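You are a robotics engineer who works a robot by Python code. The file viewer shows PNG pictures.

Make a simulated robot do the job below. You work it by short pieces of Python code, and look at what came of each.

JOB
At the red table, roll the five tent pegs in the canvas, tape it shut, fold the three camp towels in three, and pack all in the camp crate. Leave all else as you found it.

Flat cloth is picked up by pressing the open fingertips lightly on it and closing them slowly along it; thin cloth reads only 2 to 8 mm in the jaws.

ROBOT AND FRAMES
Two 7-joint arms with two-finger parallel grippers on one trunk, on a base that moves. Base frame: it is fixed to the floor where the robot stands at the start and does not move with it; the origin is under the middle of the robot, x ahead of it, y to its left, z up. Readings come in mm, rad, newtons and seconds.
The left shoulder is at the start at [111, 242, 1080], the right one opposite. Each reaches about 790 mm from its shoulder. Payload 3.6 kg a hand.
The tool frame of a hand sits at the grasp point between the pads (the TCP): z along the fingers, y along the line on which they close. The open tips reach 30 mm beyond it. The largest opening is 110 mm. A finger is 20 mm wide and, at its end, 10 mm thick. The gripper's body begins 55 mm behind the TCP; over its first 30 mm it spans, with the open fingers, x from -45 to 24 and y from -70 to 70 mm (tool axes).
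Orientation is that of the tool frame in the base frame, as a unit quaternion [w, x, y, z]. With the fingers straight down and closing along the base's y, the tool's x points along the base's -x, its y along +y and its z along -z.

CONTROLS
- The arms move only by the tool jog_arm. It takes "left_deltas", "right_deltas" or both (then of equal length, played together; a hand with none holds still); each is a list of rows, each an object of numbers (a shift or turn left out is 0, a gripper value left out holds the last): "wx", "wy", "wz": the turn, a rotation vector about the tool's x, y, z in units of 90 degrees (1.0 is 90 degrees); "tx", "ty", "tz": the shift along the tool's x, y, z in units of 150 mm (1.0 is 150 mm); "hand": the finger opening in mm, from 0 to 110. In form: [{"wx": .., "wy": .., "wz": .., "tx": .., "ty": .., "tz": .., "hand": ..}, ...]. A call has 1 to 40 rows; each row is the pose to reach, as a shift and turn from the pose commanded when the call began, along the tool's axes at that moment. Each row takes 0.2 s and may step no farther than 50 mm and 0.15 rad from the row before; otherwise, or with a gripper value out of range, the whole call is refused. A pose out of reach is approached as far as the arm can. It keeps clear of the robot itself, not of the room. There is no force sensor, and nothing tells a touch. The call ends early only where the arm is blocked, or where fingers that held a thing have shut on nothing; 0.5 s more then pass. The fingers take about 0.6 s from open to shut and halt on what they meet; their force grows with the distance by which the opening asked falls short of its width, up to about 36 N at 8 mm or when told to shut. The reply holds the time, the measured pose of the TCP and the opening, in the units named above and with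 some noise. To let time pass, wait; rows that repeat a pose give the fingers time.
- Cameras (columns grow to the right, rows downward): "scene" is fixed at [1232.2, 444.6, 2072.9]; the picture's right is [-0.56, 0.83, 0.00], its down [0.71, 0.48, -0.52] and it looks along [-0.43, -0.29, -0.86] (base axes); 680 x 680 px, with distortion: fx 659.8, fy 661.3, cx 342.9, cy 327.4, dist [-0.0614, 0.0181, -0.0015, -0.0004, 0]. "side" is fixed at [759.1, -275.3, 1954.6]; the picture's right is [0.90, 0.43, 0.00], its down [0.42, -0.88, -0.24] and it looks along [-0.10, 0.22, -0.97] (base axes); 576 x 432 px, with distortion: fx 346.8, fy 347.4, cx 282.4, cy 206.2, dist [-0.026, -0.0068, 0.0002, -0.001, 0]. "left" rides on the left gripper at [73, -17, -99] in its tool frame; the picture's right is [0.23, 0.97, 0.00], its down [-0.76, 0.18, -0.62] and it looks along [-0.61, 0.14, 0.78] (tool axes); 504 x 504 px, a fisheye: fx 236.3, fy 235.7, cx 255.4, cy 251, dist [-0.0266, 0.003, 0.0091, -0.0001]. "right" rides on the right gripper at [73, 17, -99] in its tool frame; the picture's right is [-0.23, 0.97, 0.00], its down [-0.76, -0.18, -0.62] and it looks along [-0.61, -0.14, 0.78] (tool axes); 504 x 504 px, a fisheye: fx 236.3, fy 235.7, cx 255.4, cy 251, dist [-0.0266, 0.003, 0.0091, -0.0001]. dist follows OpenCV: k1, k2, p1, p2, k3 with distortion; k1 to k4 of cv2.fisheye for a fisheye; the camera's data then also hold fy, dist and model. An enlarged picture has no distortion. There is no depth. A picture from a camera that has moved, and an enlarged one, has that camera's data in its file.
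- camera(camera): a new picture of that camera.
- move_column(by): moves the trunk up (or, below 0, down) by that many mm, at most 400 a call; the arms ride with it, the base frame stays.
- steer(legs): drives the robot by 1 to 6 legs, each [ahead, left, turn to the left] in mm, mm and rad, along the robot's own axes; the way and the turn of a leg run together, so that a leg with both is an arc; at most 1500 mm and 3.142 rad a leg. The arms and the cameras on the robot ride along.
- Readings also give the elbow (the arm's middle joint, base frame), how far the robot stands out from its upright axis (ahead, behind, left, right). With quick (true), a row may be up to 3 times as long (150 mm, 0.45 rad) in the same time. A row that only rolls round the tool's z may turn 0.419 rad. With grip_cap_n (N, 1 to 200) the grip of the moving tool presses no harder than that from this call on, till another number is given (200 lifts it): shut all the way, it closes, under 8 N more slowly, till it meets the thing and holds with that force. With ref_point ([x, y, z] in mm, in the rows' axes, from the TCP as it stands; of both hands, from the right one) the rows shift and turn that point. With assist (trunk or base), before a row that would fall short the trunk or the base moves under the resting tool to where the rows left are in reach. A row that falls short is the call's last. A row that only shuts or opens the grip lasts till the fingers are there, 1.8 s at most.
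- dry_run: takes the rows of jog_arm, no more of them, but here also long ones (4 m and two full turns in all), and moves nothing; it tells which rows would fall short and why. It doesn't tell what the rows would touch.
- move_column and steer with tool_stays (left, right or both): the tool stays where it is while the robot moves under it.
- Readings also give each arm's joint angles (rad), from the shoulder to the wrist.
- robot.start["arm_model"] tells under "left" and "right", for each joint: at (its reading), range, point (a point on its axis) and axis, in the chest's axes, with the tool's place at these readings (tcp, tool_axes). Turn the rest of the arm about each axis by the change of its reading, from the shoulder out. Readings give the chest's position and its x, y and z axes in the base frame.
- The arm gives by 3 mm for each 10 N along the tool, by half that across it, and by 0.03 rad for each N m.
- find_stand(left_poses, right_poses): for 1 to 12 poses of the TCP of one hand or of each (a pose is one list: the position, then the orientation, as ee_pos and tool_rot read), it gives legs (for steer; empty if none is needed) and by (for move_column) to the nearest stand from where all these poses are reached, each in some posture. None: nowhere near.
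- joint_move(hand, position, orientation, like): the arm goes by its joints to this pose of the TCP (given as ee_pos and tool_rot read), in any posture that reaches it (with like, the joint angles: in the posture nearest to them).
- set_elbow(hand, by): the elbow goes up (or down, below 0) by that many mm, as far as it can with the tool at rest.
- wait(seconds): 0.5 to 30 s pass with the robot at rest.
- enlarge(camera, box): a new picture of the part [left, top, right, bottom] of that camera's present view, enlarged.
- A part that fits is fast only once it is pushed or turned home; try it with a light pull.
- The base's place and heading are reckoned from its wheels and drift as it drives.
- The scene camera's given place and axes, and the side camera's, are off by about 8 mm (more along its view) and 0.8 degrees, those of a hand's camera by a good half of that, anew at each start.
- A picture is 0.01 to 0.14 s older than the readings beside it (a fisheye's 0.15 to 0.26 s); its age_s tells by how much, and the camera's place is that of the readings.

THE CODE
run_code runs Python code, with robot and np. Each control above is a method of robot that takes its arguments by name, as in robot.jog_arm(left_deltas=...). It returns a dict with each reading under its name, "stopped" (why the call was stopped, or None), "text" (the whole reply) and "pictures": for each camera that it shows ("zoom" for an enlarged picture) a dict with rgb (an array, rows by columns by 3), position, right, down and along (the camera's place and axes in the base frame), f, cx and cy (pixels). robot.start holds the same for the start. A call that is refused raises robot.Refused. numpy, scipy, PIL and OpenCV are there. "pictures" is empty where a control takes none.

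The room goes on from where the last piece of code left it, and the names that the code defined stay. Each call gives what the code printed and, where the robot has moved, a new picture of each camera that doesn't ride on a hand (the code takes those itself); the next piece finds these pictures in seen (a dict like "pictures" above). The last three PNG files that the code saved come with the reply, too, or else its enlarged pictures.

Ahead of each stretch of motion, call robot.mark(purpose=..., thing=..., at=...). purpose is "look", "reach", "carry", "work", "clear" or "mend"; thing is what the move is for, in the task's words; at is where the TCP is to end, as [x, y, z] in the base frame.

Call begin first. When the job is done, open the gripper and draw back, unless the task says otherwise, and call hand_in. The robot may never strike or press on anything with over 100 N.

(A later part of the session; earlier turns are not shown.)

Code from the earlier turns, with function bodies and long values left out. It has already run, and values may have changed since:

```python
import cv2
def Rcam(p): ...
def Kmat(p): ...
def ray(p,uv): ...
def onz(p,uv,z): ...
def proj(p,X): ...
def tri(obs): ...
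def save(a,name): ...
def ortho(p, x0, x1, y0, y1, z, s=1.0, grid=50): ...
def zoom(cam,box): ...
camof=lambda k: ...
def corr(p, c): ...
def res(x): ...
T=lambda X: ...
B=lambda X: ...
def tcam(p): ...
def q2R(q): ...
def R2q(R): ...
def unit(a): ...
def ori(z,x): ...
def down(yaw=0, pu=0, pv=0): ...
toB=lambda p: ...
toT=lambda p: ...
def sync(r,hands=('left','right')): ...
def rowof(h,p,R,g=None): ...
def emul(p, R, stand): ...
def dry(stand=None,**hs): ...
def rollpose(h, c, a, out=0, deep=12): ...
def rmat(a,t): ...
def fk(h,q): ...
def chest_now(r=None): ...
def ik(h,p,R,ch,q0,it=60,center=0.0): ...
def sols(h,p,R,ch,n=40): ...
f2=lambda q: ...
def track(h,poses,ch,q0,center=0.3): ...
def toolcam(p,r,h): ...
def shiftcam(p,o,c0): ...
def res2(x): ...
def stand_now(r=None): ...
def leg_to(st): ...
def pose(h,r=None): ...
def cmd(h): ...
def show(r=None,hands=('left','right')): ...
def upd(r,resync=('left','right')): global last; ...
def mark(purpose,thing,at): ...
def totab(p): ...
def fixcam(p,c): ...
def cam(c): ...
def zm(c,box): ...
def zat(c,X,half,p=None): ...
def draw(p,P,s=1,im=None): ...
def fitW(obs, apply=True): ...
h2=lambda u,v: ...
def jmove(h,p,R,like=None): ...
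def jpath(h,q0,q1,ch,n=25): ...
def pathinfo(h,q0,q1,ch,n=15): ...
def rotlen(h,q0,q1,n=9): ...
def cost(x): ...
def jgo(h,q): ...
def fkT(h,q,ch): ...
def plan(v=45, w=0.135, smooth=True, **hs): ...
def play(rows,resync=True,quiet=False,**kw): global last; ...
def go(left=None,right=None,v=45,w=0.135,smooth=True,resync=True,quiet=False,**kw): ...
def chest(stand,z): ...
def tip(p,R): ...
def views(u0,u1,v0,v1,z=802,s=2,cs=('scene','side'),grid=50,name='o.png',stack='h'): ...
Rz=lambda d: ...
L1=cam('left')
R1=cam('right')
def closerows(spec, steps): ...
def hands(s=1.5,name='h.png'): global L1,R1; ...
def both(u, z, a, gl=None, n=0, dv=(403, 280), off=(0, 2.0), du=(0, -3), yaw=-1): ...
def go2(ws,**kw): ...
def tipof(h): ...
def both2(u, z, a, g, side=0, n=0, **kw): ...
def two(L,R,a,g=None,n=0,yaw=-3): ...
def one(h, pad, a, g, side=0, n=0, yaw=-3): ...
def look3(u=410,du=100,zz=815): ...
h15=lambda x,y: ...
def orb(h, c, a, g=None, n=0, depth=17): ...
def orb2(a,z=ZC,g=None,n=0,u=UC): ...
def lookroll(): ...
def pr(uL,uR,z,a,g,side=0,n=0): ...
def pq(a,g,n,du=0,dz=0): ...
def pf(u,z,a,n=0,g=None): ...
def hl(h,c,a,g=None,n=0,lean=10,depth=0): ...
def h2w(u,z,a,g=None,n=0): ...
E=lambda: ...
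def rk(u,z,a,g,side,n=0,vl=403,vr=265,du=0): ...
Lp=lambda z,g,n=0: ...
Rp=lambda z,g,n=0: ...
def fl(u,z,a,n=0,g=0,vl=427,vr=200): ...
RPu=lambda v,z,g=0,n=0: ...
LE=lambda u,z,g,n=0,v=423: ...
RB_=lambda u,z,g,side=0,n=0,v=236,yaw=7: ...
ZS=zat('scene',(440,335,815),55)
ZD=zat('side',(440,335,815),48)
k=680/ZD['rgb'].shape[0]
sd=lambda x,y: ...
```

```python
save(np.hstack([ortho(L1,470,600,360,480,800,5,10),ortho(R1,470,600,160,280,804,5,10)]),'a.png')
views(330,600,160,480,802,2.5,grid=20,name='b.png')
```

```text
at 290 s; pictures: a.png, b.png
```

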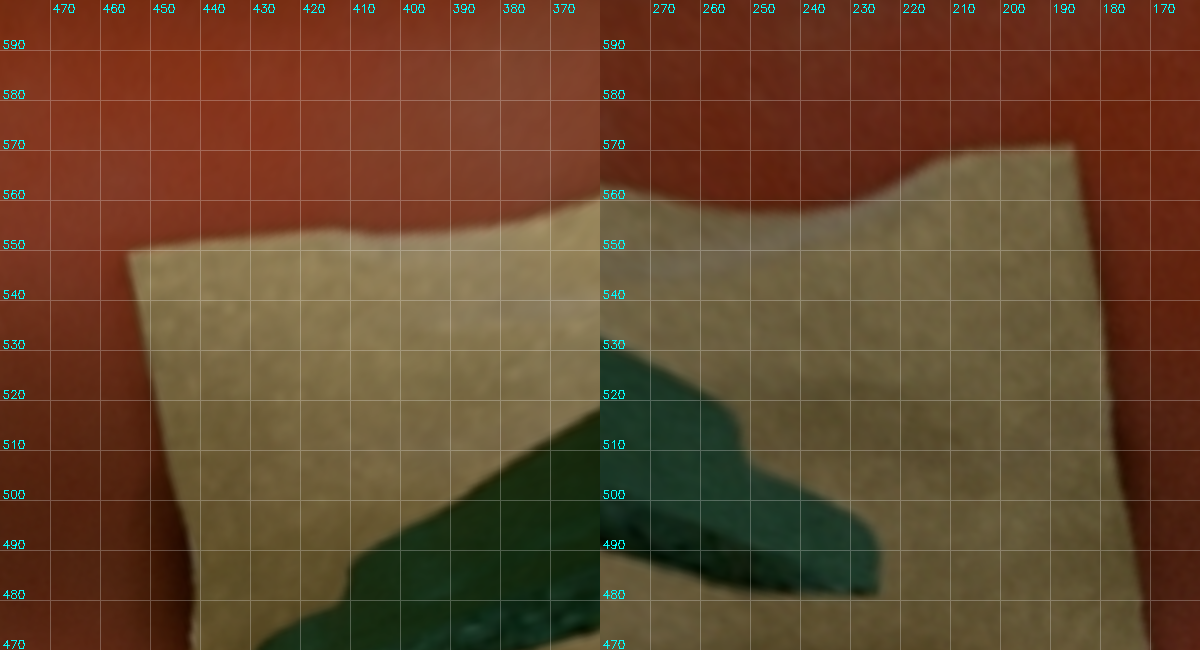

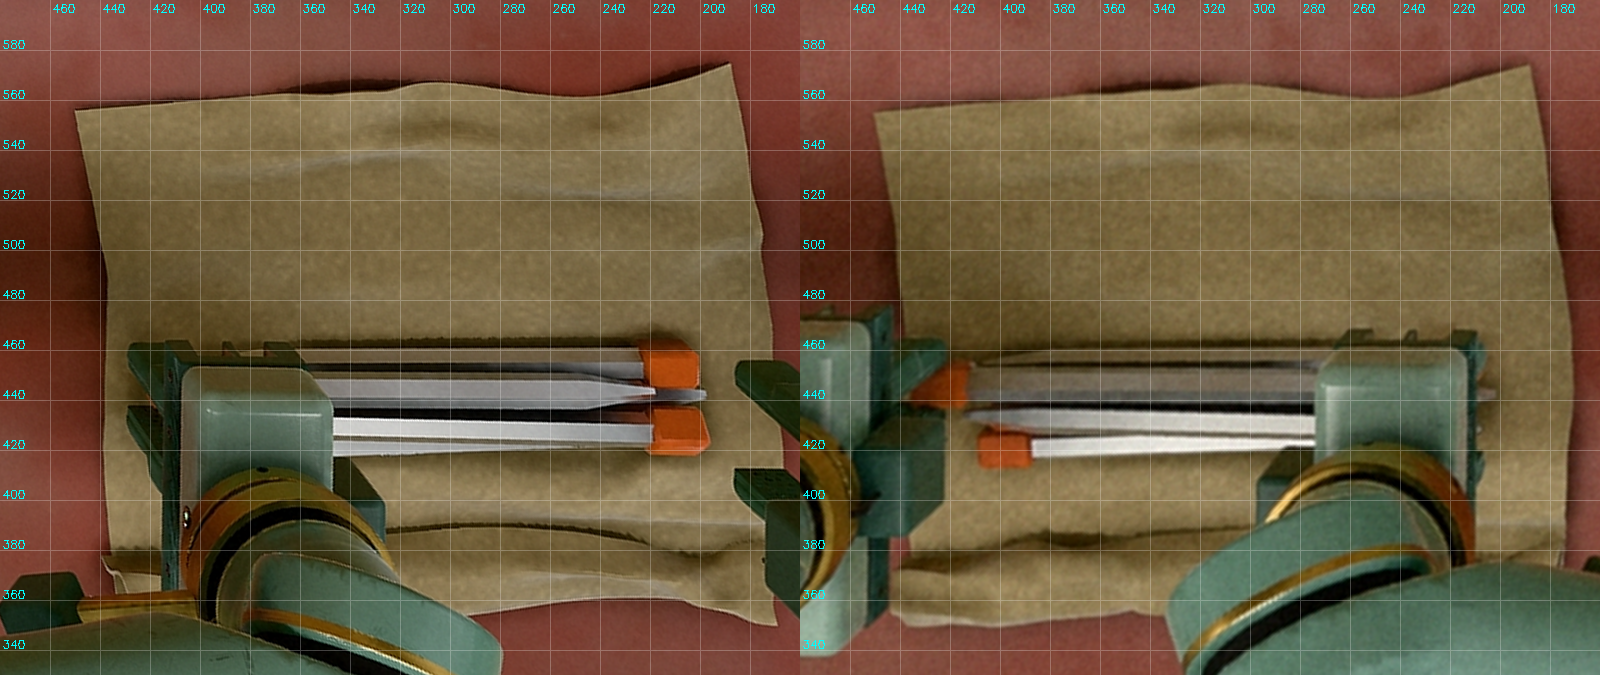

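```python
mark('carry','tent peg',(451,428,843.5))
go(left=[one('left',(451,428,813.5),0,0,0,2,yaw=-0.9)],resync=False,smooth=False); print(E())
mark('clear','tent peg',(451,430,880))
go(left=[one('left',(451,428,813.5),0,19,0,3,yaw=-0.9),one('left',(451,430,846),0,19,0,2,yaw=-0.9)],resync=False,smooth=False,quiet=True)
mark('reach','canvas',(546,400,845))
go2([(one('left',(490,420,850),0,30,0,0,yaw=0),one('right',(500,220,854),0,30,0,0,yaw=0)),
     (one('left',(530,402,830),0,30,-1,0,yaw=0),one('right',(534,236,834),0,30,-1,0,yaw=0)),
     (one('left',(532,402,812),0,30,-1,2,yaw=0),one('right',(535,236,816),0,30,-1,2,yaw=0))],resync=False)
hands()
save(np.hstack([ortho(L1,400,600,360,480,800,4,10),ortho(R1,400,600,160,280,804,4,10)]),'a.png')
a=zat('scene',(480,320,810),65)['rgb']; b=zat('side',(480,320,810),55)['rgb']
save(np.hstack([a,cv2.resize(b,None,fx=680/b.shape[0],fy=680/b.shape[0])]),'z.png')
```

```text
left t=290.1 [450.3 427.8 844.2] err [-0.7 -0.2  0.7] z [0.0, -0.0, -1.0] x [0.01, 1.0, -0.0] w 13.9 q [1.17, 0.58, -1.56, 2.01, 1.62, -1.82, 0.43]
[0.7, 0.1]
left t=293.3 [546.3 401.9 842.3] err [-0.7 -0.1  0.3] z [-0.0, -0.0, -1.0] x [-0.0, 1.0, -0.0] w 30.4 q [1.22, 0.4, -1.47, 1.59, 1.68, -1.78, 0.17]
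right t=293.3 [549.5 235.4 846.1] err [-0.5 -0.6  0.1] z [-0.0, 0.0, -1.0] x [-0.0, -1.0, -0.0] w 30.4 q [0.96, 0.32, -1.09, 1.57, 1.61, -2.13, 0.18]
at 293 s; pictures: scene, side, h.png, a.png, z.png
```

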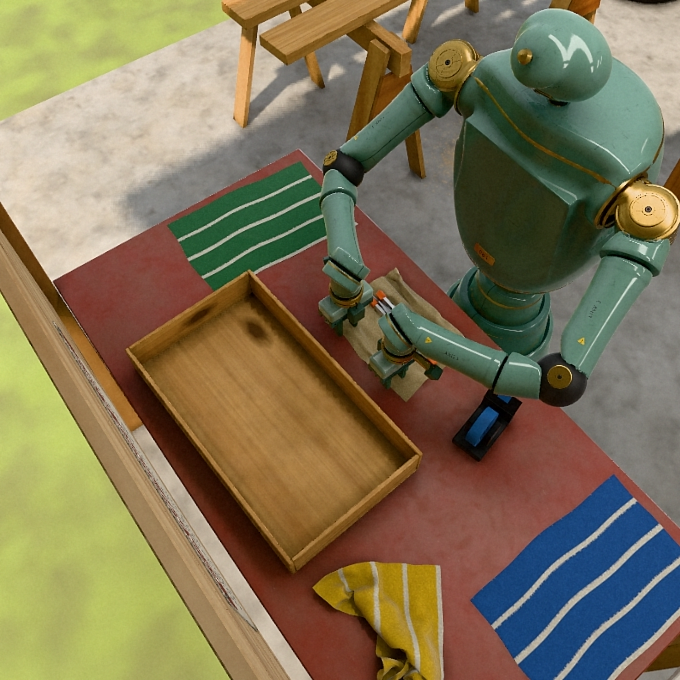

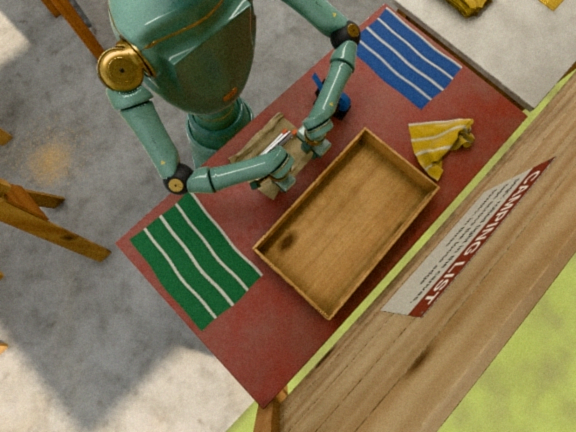

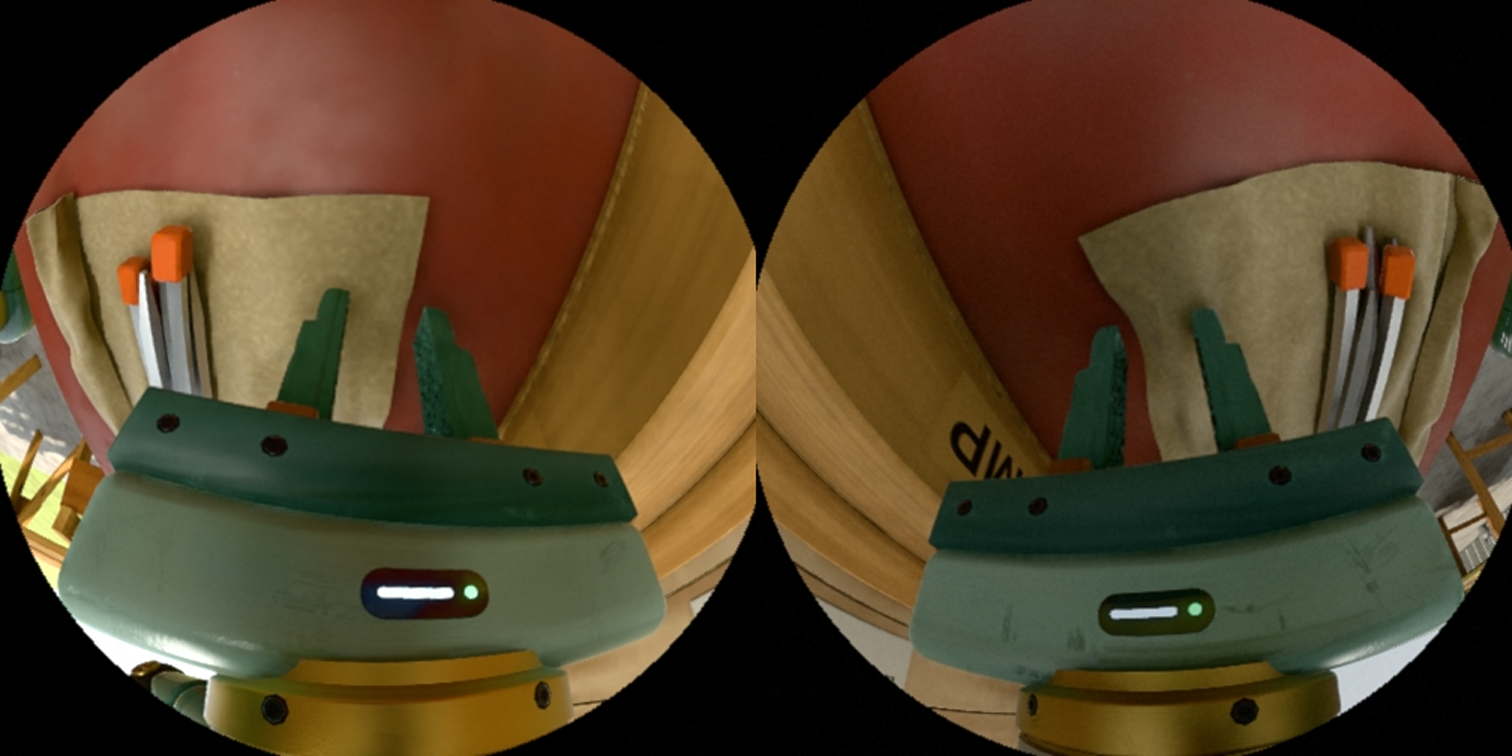

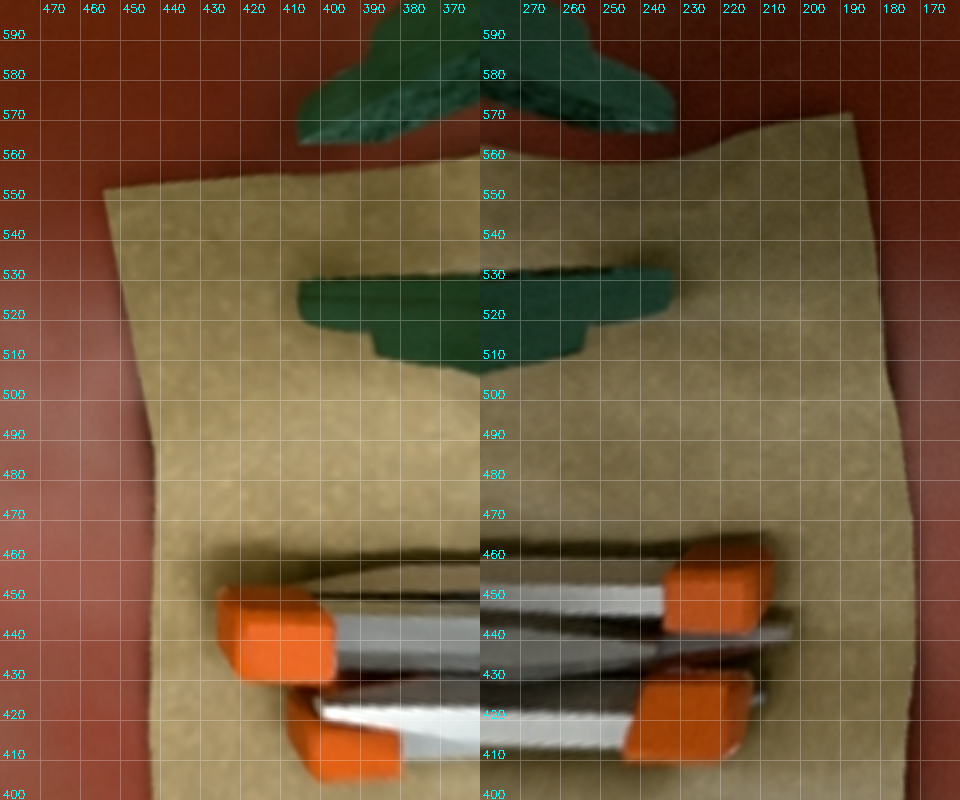

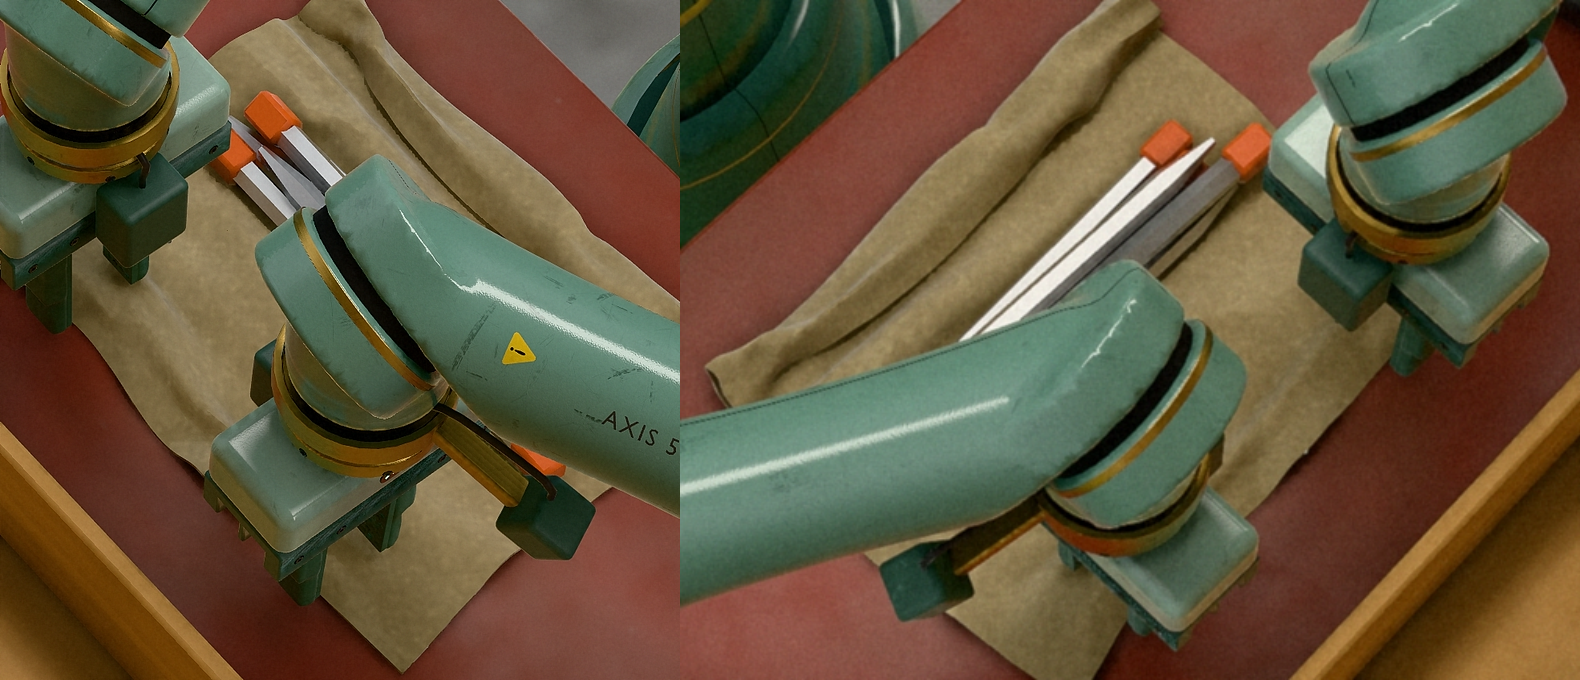

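```python
P2=lambda ul,ur,z,a,g,side,n=0,vl=402,vr=236:(one('left',(ul,vl,z),a,g,side,n,yaw=0),one('right',(ur,vr,z+3.6),a,g,side,n,yaw=0))
mark('reach','canvas',(546,402,828))
go2([P2(535,539,803,0,27,-1,1),P2(535,539,798.4,0,27,-1,2)],resync=False,smooth=False); print(E())
go2([P2(535,539,798.4,0,21,-1,1),P2(535,539,798.4,0,15,-1,1),P2(535,539,798.6,0,9,-1,1),P2(535,539,799,0,0,-1,1),P2(535,539,799,0,0,-1,2)],resync=False,smooth=False); print(E())
hands()
```

```text
left t=294.2 [548.1 401.8 829. ] err [-0.4 -0.2  0.6] z [-0.0, -0.0, -1.0] x [-0.0, 1.0, -0.0] w 27.4 q [1.19, 0.39, -1.47, 1.55, 1.65, -1.76, 0.14]
right t=294.2 [552.1 235.3 833.3] err [-0.4 -0.7  1.3] z [-0.0, 0.0, -1.0] x [0.0, -1.0, -0.0] w 27.4 q [0.94, 0.31, -1.09, 1.53, 1.56, -2.09, 0.12]
[0.6, 1.3]
left t=295.5 [535.  401.9 829.3] err [-0.  -0.1  0.3] z [-0.0, -0.0, -1.0] x [-0.0, 1.0, -0.0] w 2.6 q [1.19, 0.41, -1.49, 1.61, 1.65, -1.76, 0.18]
right t=295.5 [538.4 235.3 833.5] err [-0.6 -0.7  0.9] z [0.0, 0.0, -1.0] x [0.0, -1.0, -0.0] w 7.9 q [0.93, 0.34, -1.11, 1.6, 1.57, -2.11, 0.18]
[0.3, 0.9]
at 296 s; pictures: scene, side, h.png
```

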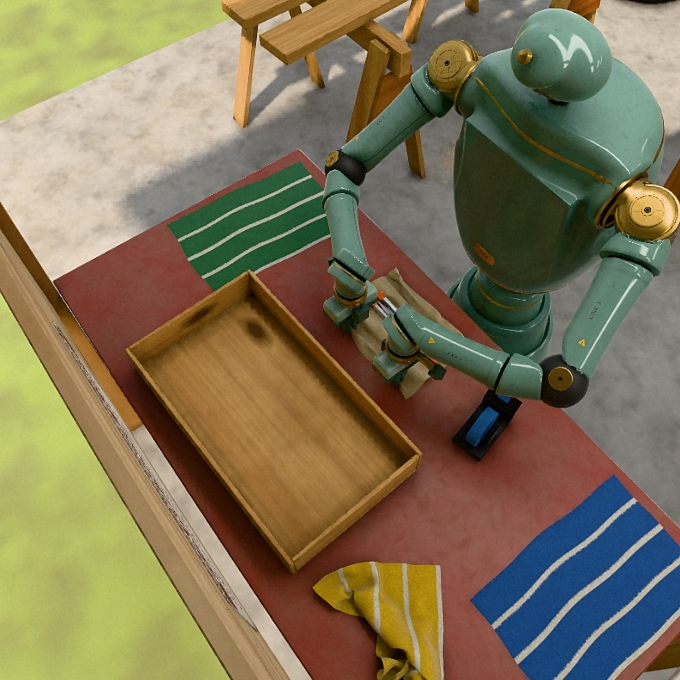

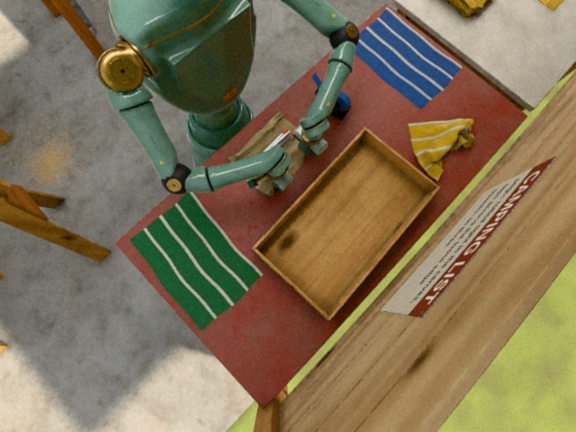

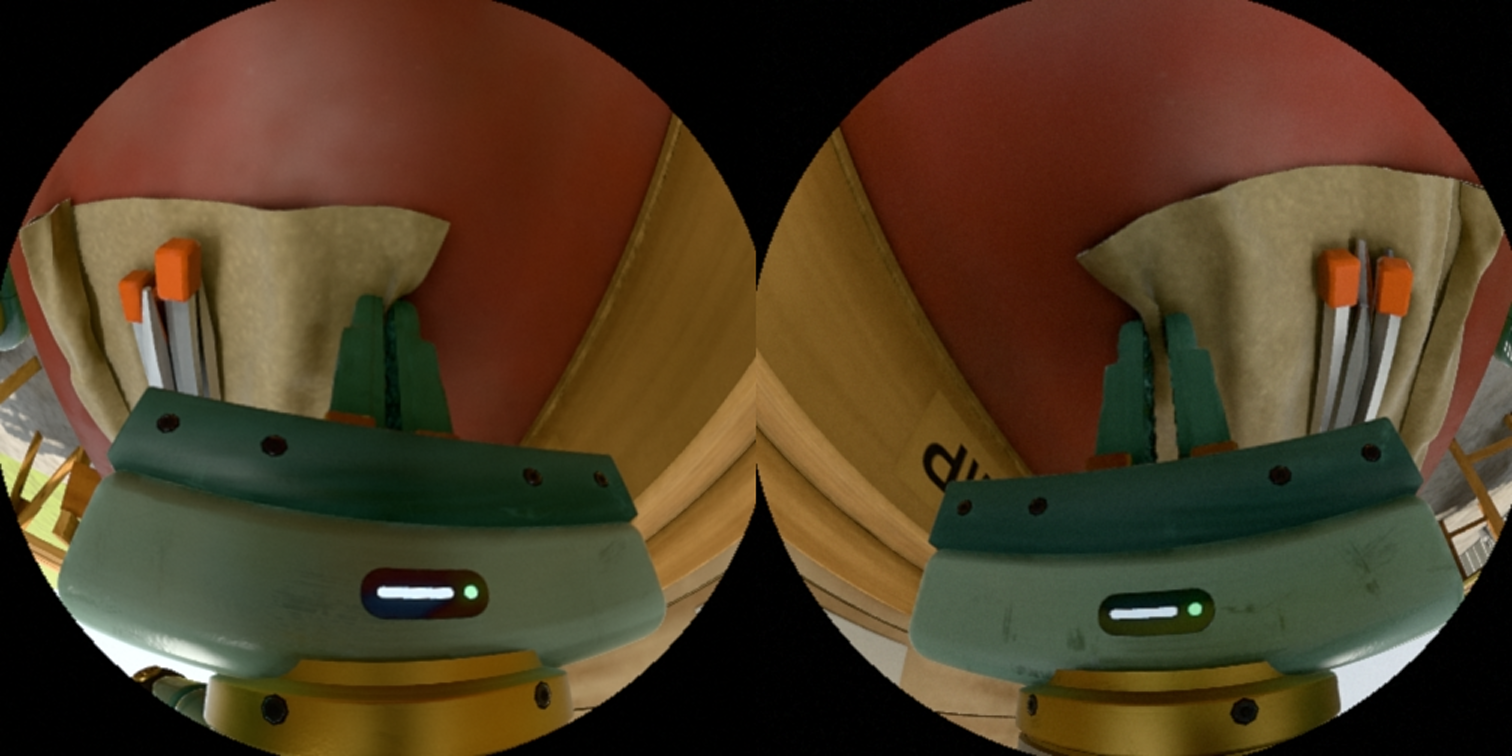

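```python
mark('work','canvas',(470,396,898))
go2([P2(533,537,815,0,0,0,1,402,236),P2(521,525,842,0,0,0,1,400,234),P2(498,502,862,4,0,0,1,397,231),P2(470,473,870,10,0,0,2,395,229)],resync=False)
hands()
a=zat('scene',(460,320,830),65)['rgb']; b=zat('side',(460,320,830),55)['rgb']
save(np.hstack([a,cv2.resize(b,None,fx=680/b.shape[0],fy=680/b.shape[0])]),'z.png')
```

```text
left t=297.2 [463.7 395.2 899.2] err [-1.1  0.2 -0.3] z [0.18, -0.0, -0.98] x [-0.0, 1.0, -0.0] w 2.6 q [1.31, 0.5, -1.57, 2.11, 1.63, -1.94, 0.67]
right t=297.2 [466.6 228.6 903.6] err [-1.2 -0.4  0.5] z [0.18, 0.0, -0.98] x [-0.0, -1.0, -0.0] w 7.9 q [1.0, 0.5, -1.22, 2.13, 1.68, -2.29, 0.64]
at 297 s; pictures: scene, side, h.png, z.png
```

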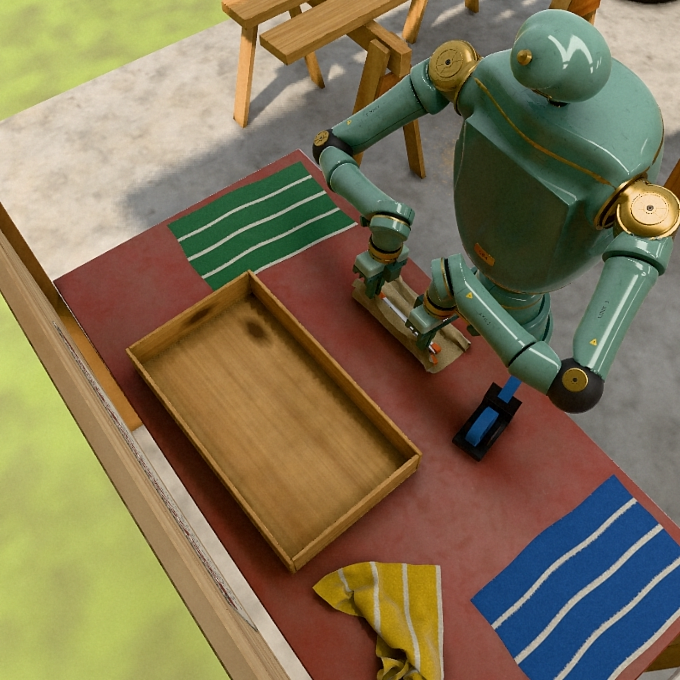

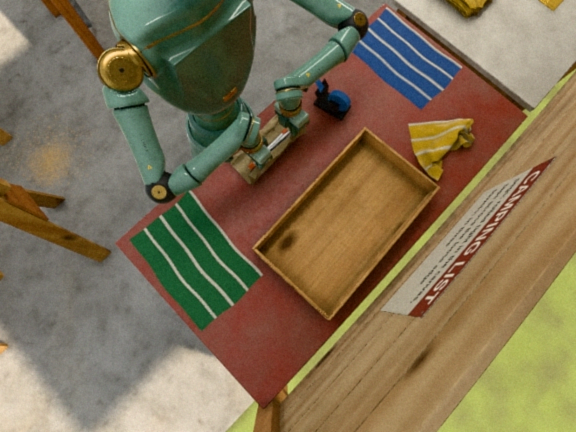

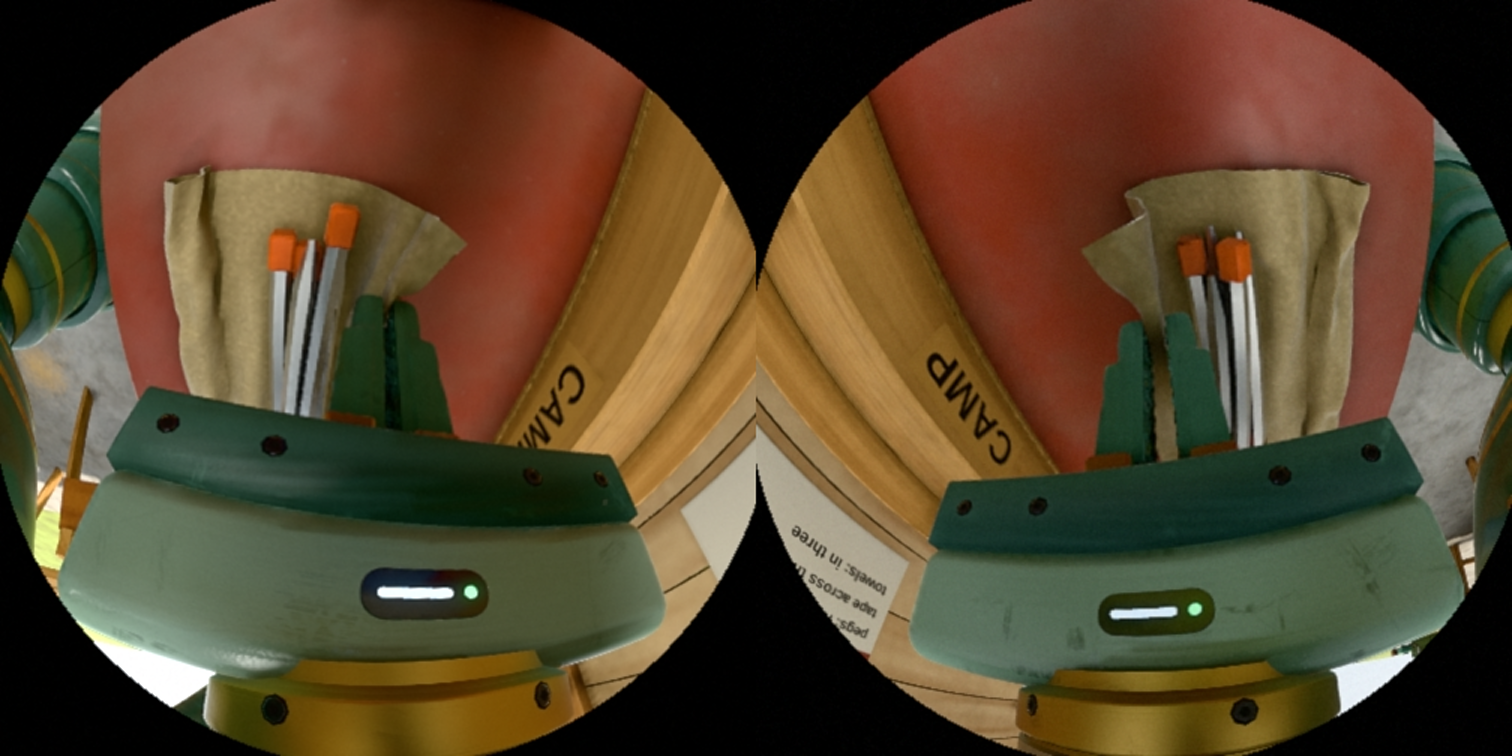

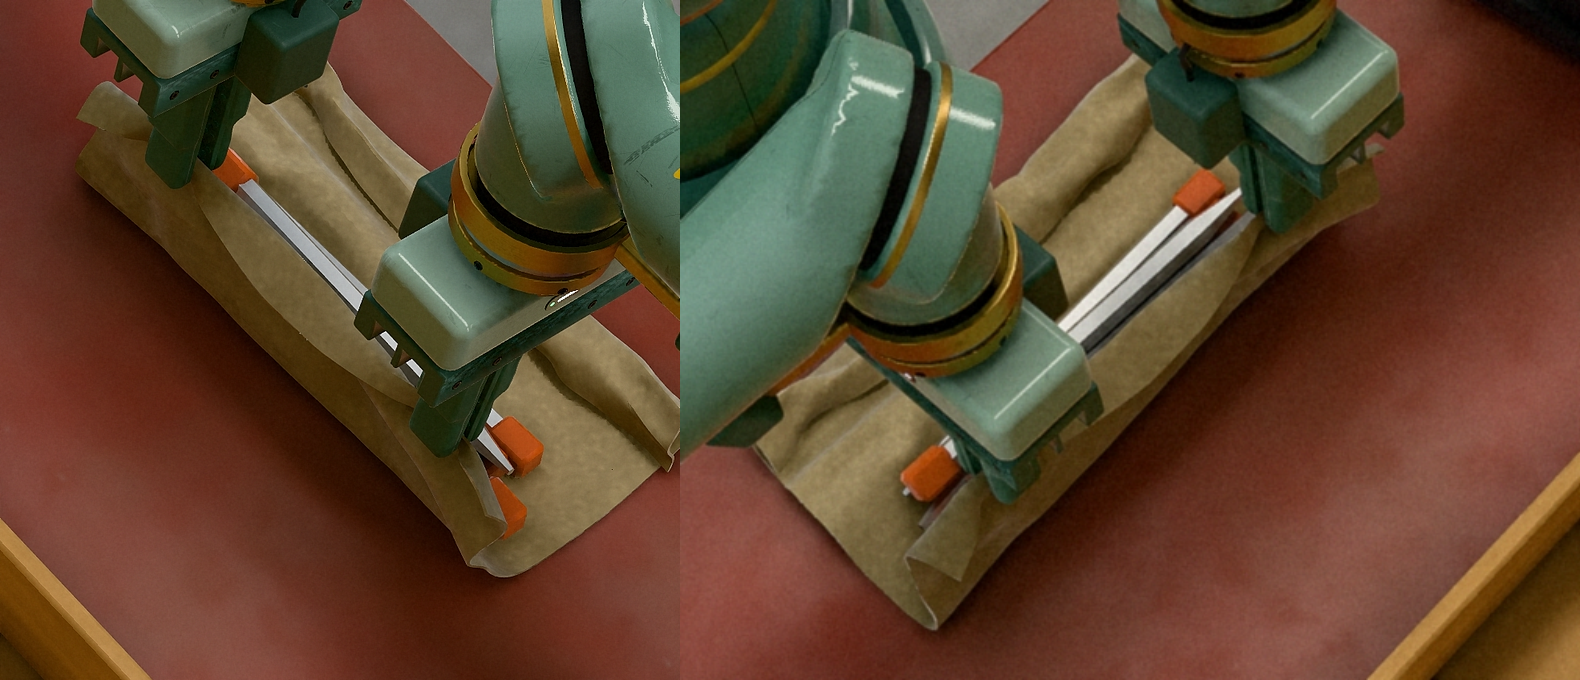

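```python
mark('work','canvas',(385,394,855))
go2([P2(445,448,866,20,0,0,1,394,227),P2(421,424,851,32,0,0,1,393,226),P2(404,407,833,40,0,0,2,393,226)],resync=False)
hands()
def zz(u=450,v=315,z=825,s=1,name='z.png'):
    global ZS,ZD
    ZS=zat('scene',(u,v,z),62*s); ZD=zat('side',(u,v,z),52*s); b=ZD['rgb']
    save(np.hstack([ZS['rgb'],cv2.resize(b,None,fx=680/b.shape[0],fy=680/b.shape[0])]),name)
zz()
```

```text
time: 298.7
left_ee_pos: [513.1, 237.0, 879.2]
left_tool_rot: [0.212, 0.785, 0.562, 0.15]
left_width: 2.6
left_joint angles: [1.215, 0.433, -1.831, 2.347, 1.23, -2.215, 1.15]
left_elbow: [600.0, 496.0, 1061.0]
left hand out of reach, approached as far as the arm can: row 4 (row 4: the arm would meet the robot's body; short by 13.0 mm and 0.07 rad)
right_ee_pos: [457.3, 79.1, 879.0]
right_tool_rot: [0.161, -0.558, 0.782, -0.225]
right_width: 7.9
right_joint angles: [0.799, 0.546, -1.475, 2.4, 1.045, -2.356, 0.838]
right_elbow: [282.1, -161.0, 986.0]
right hand out of reach, approached as far as the arm can: row 4 (row 4: the arm would meet the robot's body; short by 7.0 mm and 0.035 rad)
left joints allow a turn about the tool's z of: [4.538, -1.047]
right joints allow a turn about the tool's z of: [0.175, -4.538]
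trunk travel left (down, up): [-321.0, 442.0]
robot x, y, heading: [176.3, 
left t=298.7 [409.  392.8 879.2] err [24.3 -0.2 23.2] z [0.5, -0.0, -0.87] x [-0.0, 1.0, -0.0] w 2.6 q [1.22, 0.43, -1.83, 2.35, 1.23, -2.22, 1.15]
right t=298.7 [407.6 225.3 879. ] err [19.9 -0.7 19.4] z [0.53, 0.0, -0.85] x [0.0, -1.0, -0.0] w 7.9 q [0.8, 0.55, -1.48, 2.4, 1.04, -2.36, 0.84]
Traceback (most recent call last):
  File "code139", line 2, in <module>
    go2([P2(445,448,866,20,0,0,1,394,227),P2(421,424,851,32,0,0,1,393,226),P2(404,407,833,40,0,0,2,393,226)],resync=False)
    ~~~^^^^^^^^^^^^^^^^^^^^^^^^^^^^^^^^^^^^^^^^^^^^^^^^^^^^^^^^^^^^^^^^^^^^^^^^^^^^^^^^^^^^^^^^^^^^^^^^^^^^^^^^^^^^^^^^^^^
  File "code44", line 6, in go2
    def go2(ws,**kw): return go(left=[w[0] for w in ws],right=[w[1] for w in ws],**kw)
                             ~~^^^^^^^^^^^^^^^^^^^^^^^^^^^^^^^^^^^^^^^^^^^^^^^^^^^^^^^
  File "code26", line 50, in go
    return play(plan(v,w,smooth,left=left,right=right),resync,quiet,**kw)
  File "code26", line 45, in play
    print(r['text'][:900]); show(r,tuple(rows)); sync(r,tuple(rows)); raise RuntimeError('ended early: %s'%r.get('stopped'))
                                                                      ^^^^^^^^^^^^^^^^^^^^^^^^^^^^^^^^^^^^^^^^^^^^^^^^^^^^^^
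RuntimeError: ended early: None
at 299 s; pictures: scene, side
```

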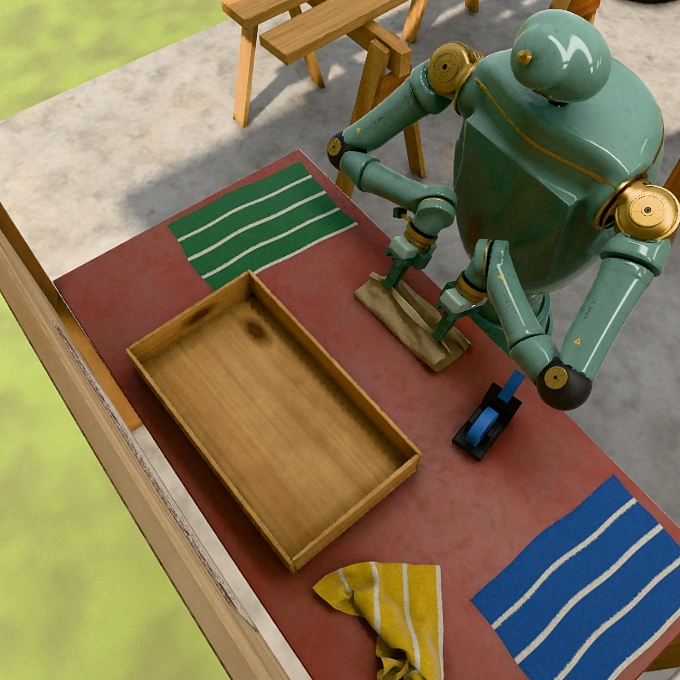

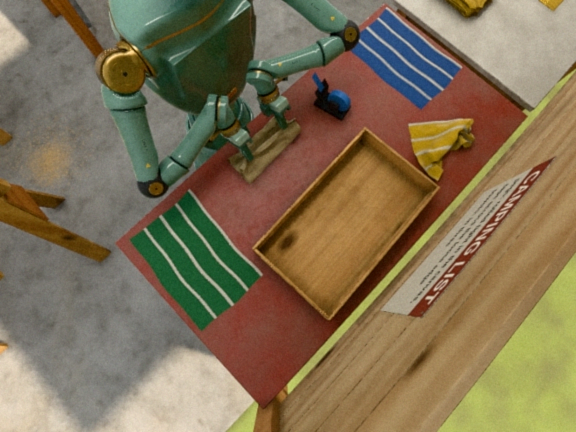

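```python
def zz(u=450,v=315,z=825,s=1,name='z.png'):
    global ZS,ZD
    ZS=zat('scene',(u,v,z),62*s); ZD=zat('side',(u,v,z),52*s); b=ZD['rgb']
    save(np.hstack([ZS['rgb'],cv2.resize(b,None,fx=680/b.shape[0],fy=680/b.shape[0])]),name)
hands(); zz()
for a,u,z in [(30,404,833),(25,404,833),(20,404,825),(20,395,825),(15,395,815)]:
    w=P2(u,u+3,z,a,0,0,0,393,226); print(a,u,z,dry(left=[w[0]],right=[w[1]])['text'][:200].replace('\n',' | '))
```

```text
30 404 833 left hand would fall short: row 1 (row 1: the arm would meet the robot's body; short by 27.0 mm and 0.0 rad; the last pose is in reach with the trunk moved by 50.0 mm; with assist the robot looks for 
25 404 833 every row is in reach
20 404 825 every row is in reach
20 395 825 every row is in reach
15 395 815 every row is in reach
at 299 s; pictures: scene, side, h.png, z.png
```

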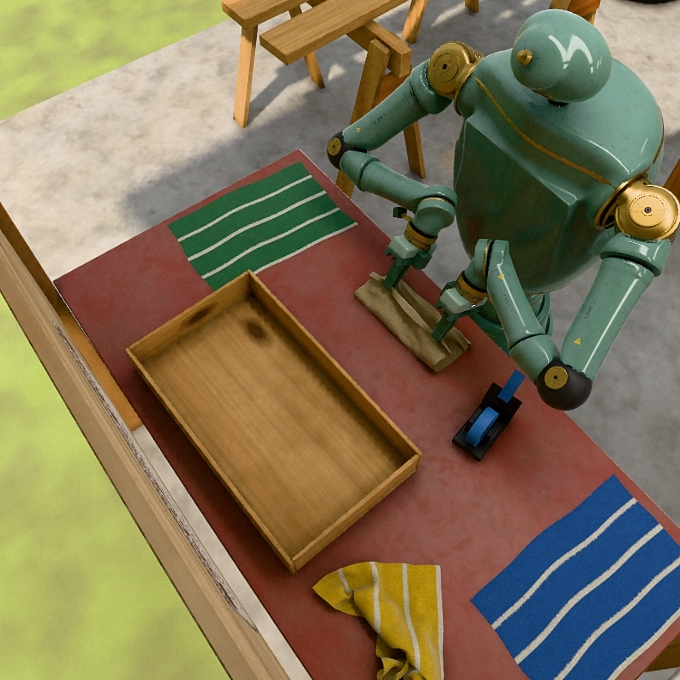

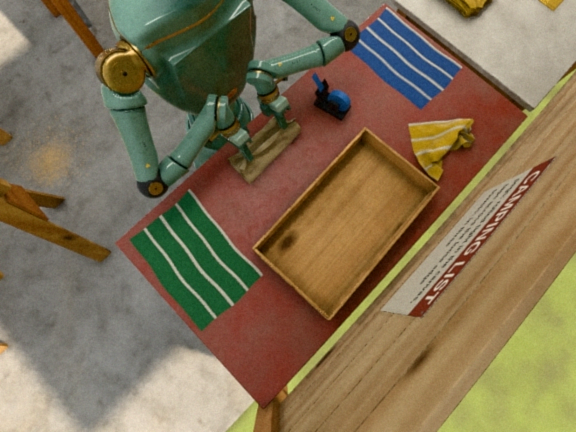

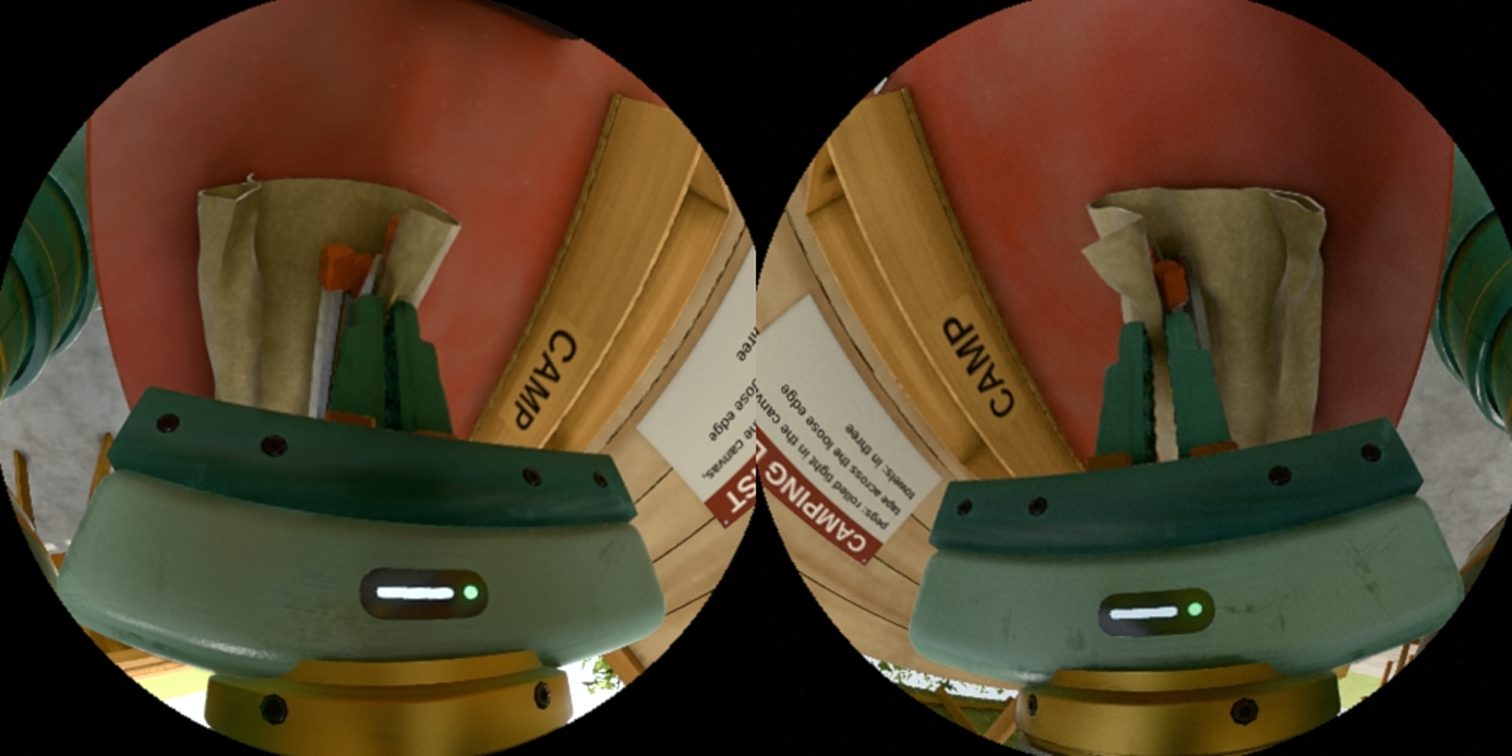

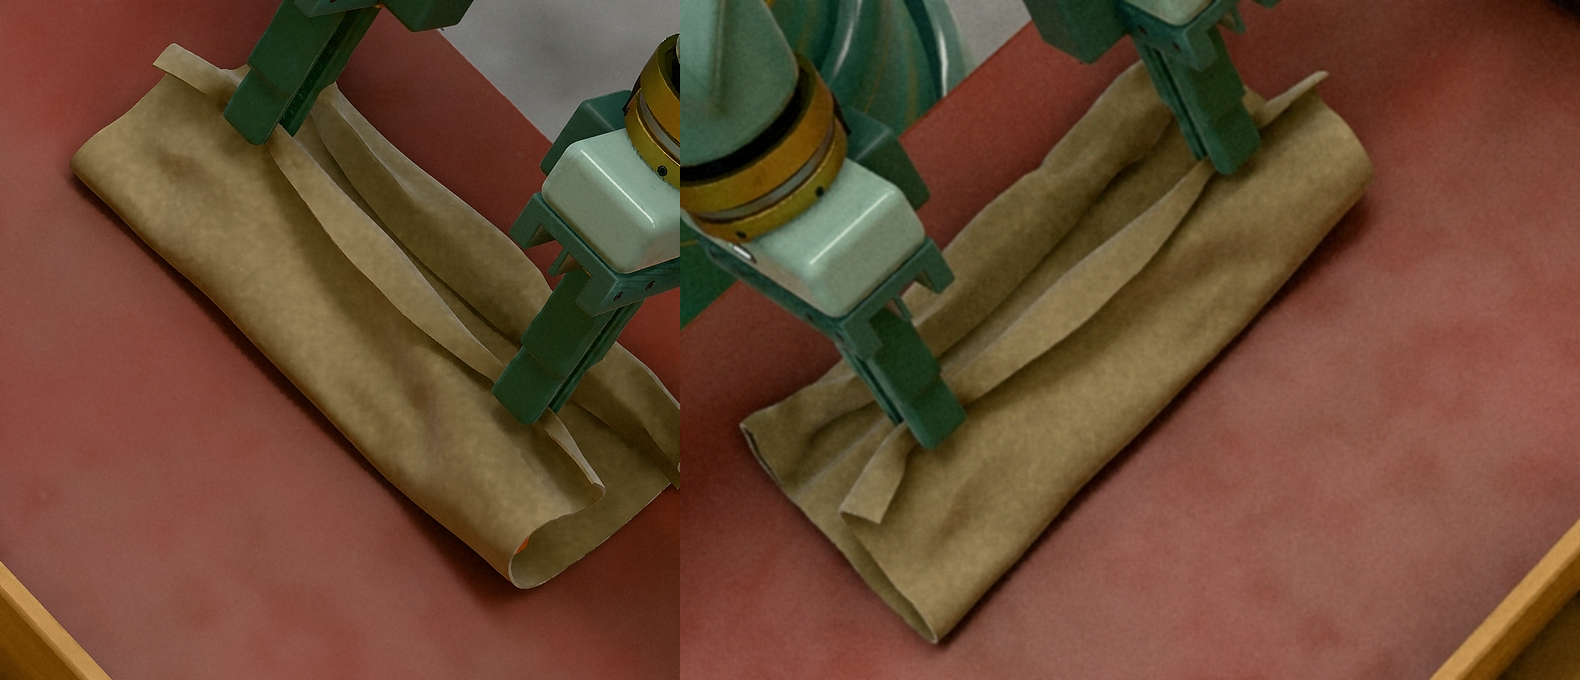

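```python
mark('work','canvas',(392,393,855))
go2([P2(412,415,843,25,0,0,1,393,226),P2(402,405,828,20,0,0,2,393,226)],resync=False)
hands(); zz()
```

```text
left t=300.2 [391.5 393.3 856.1] err [-0.3  0.3 -0.1] z [0.34, -0.0, -0.94] x [0.0, 1.0, -0.0] w 2.6 q [1.18, 0.46, -1.8, 2.3, 1.29, -2.06, 1.02]
right t=300.2 [394.  226.4 859.8] err [-0.8  0.4  0. ] z [0.34, -0.0, -0.94] x [-0.0, -1.0, 0.0] w 7.9 q [0.8, 0.54, -1.41, 2.34, 1.26, -2.3, 0.79]
at 300 s; pictures: scene, side, h.png, z.png
```

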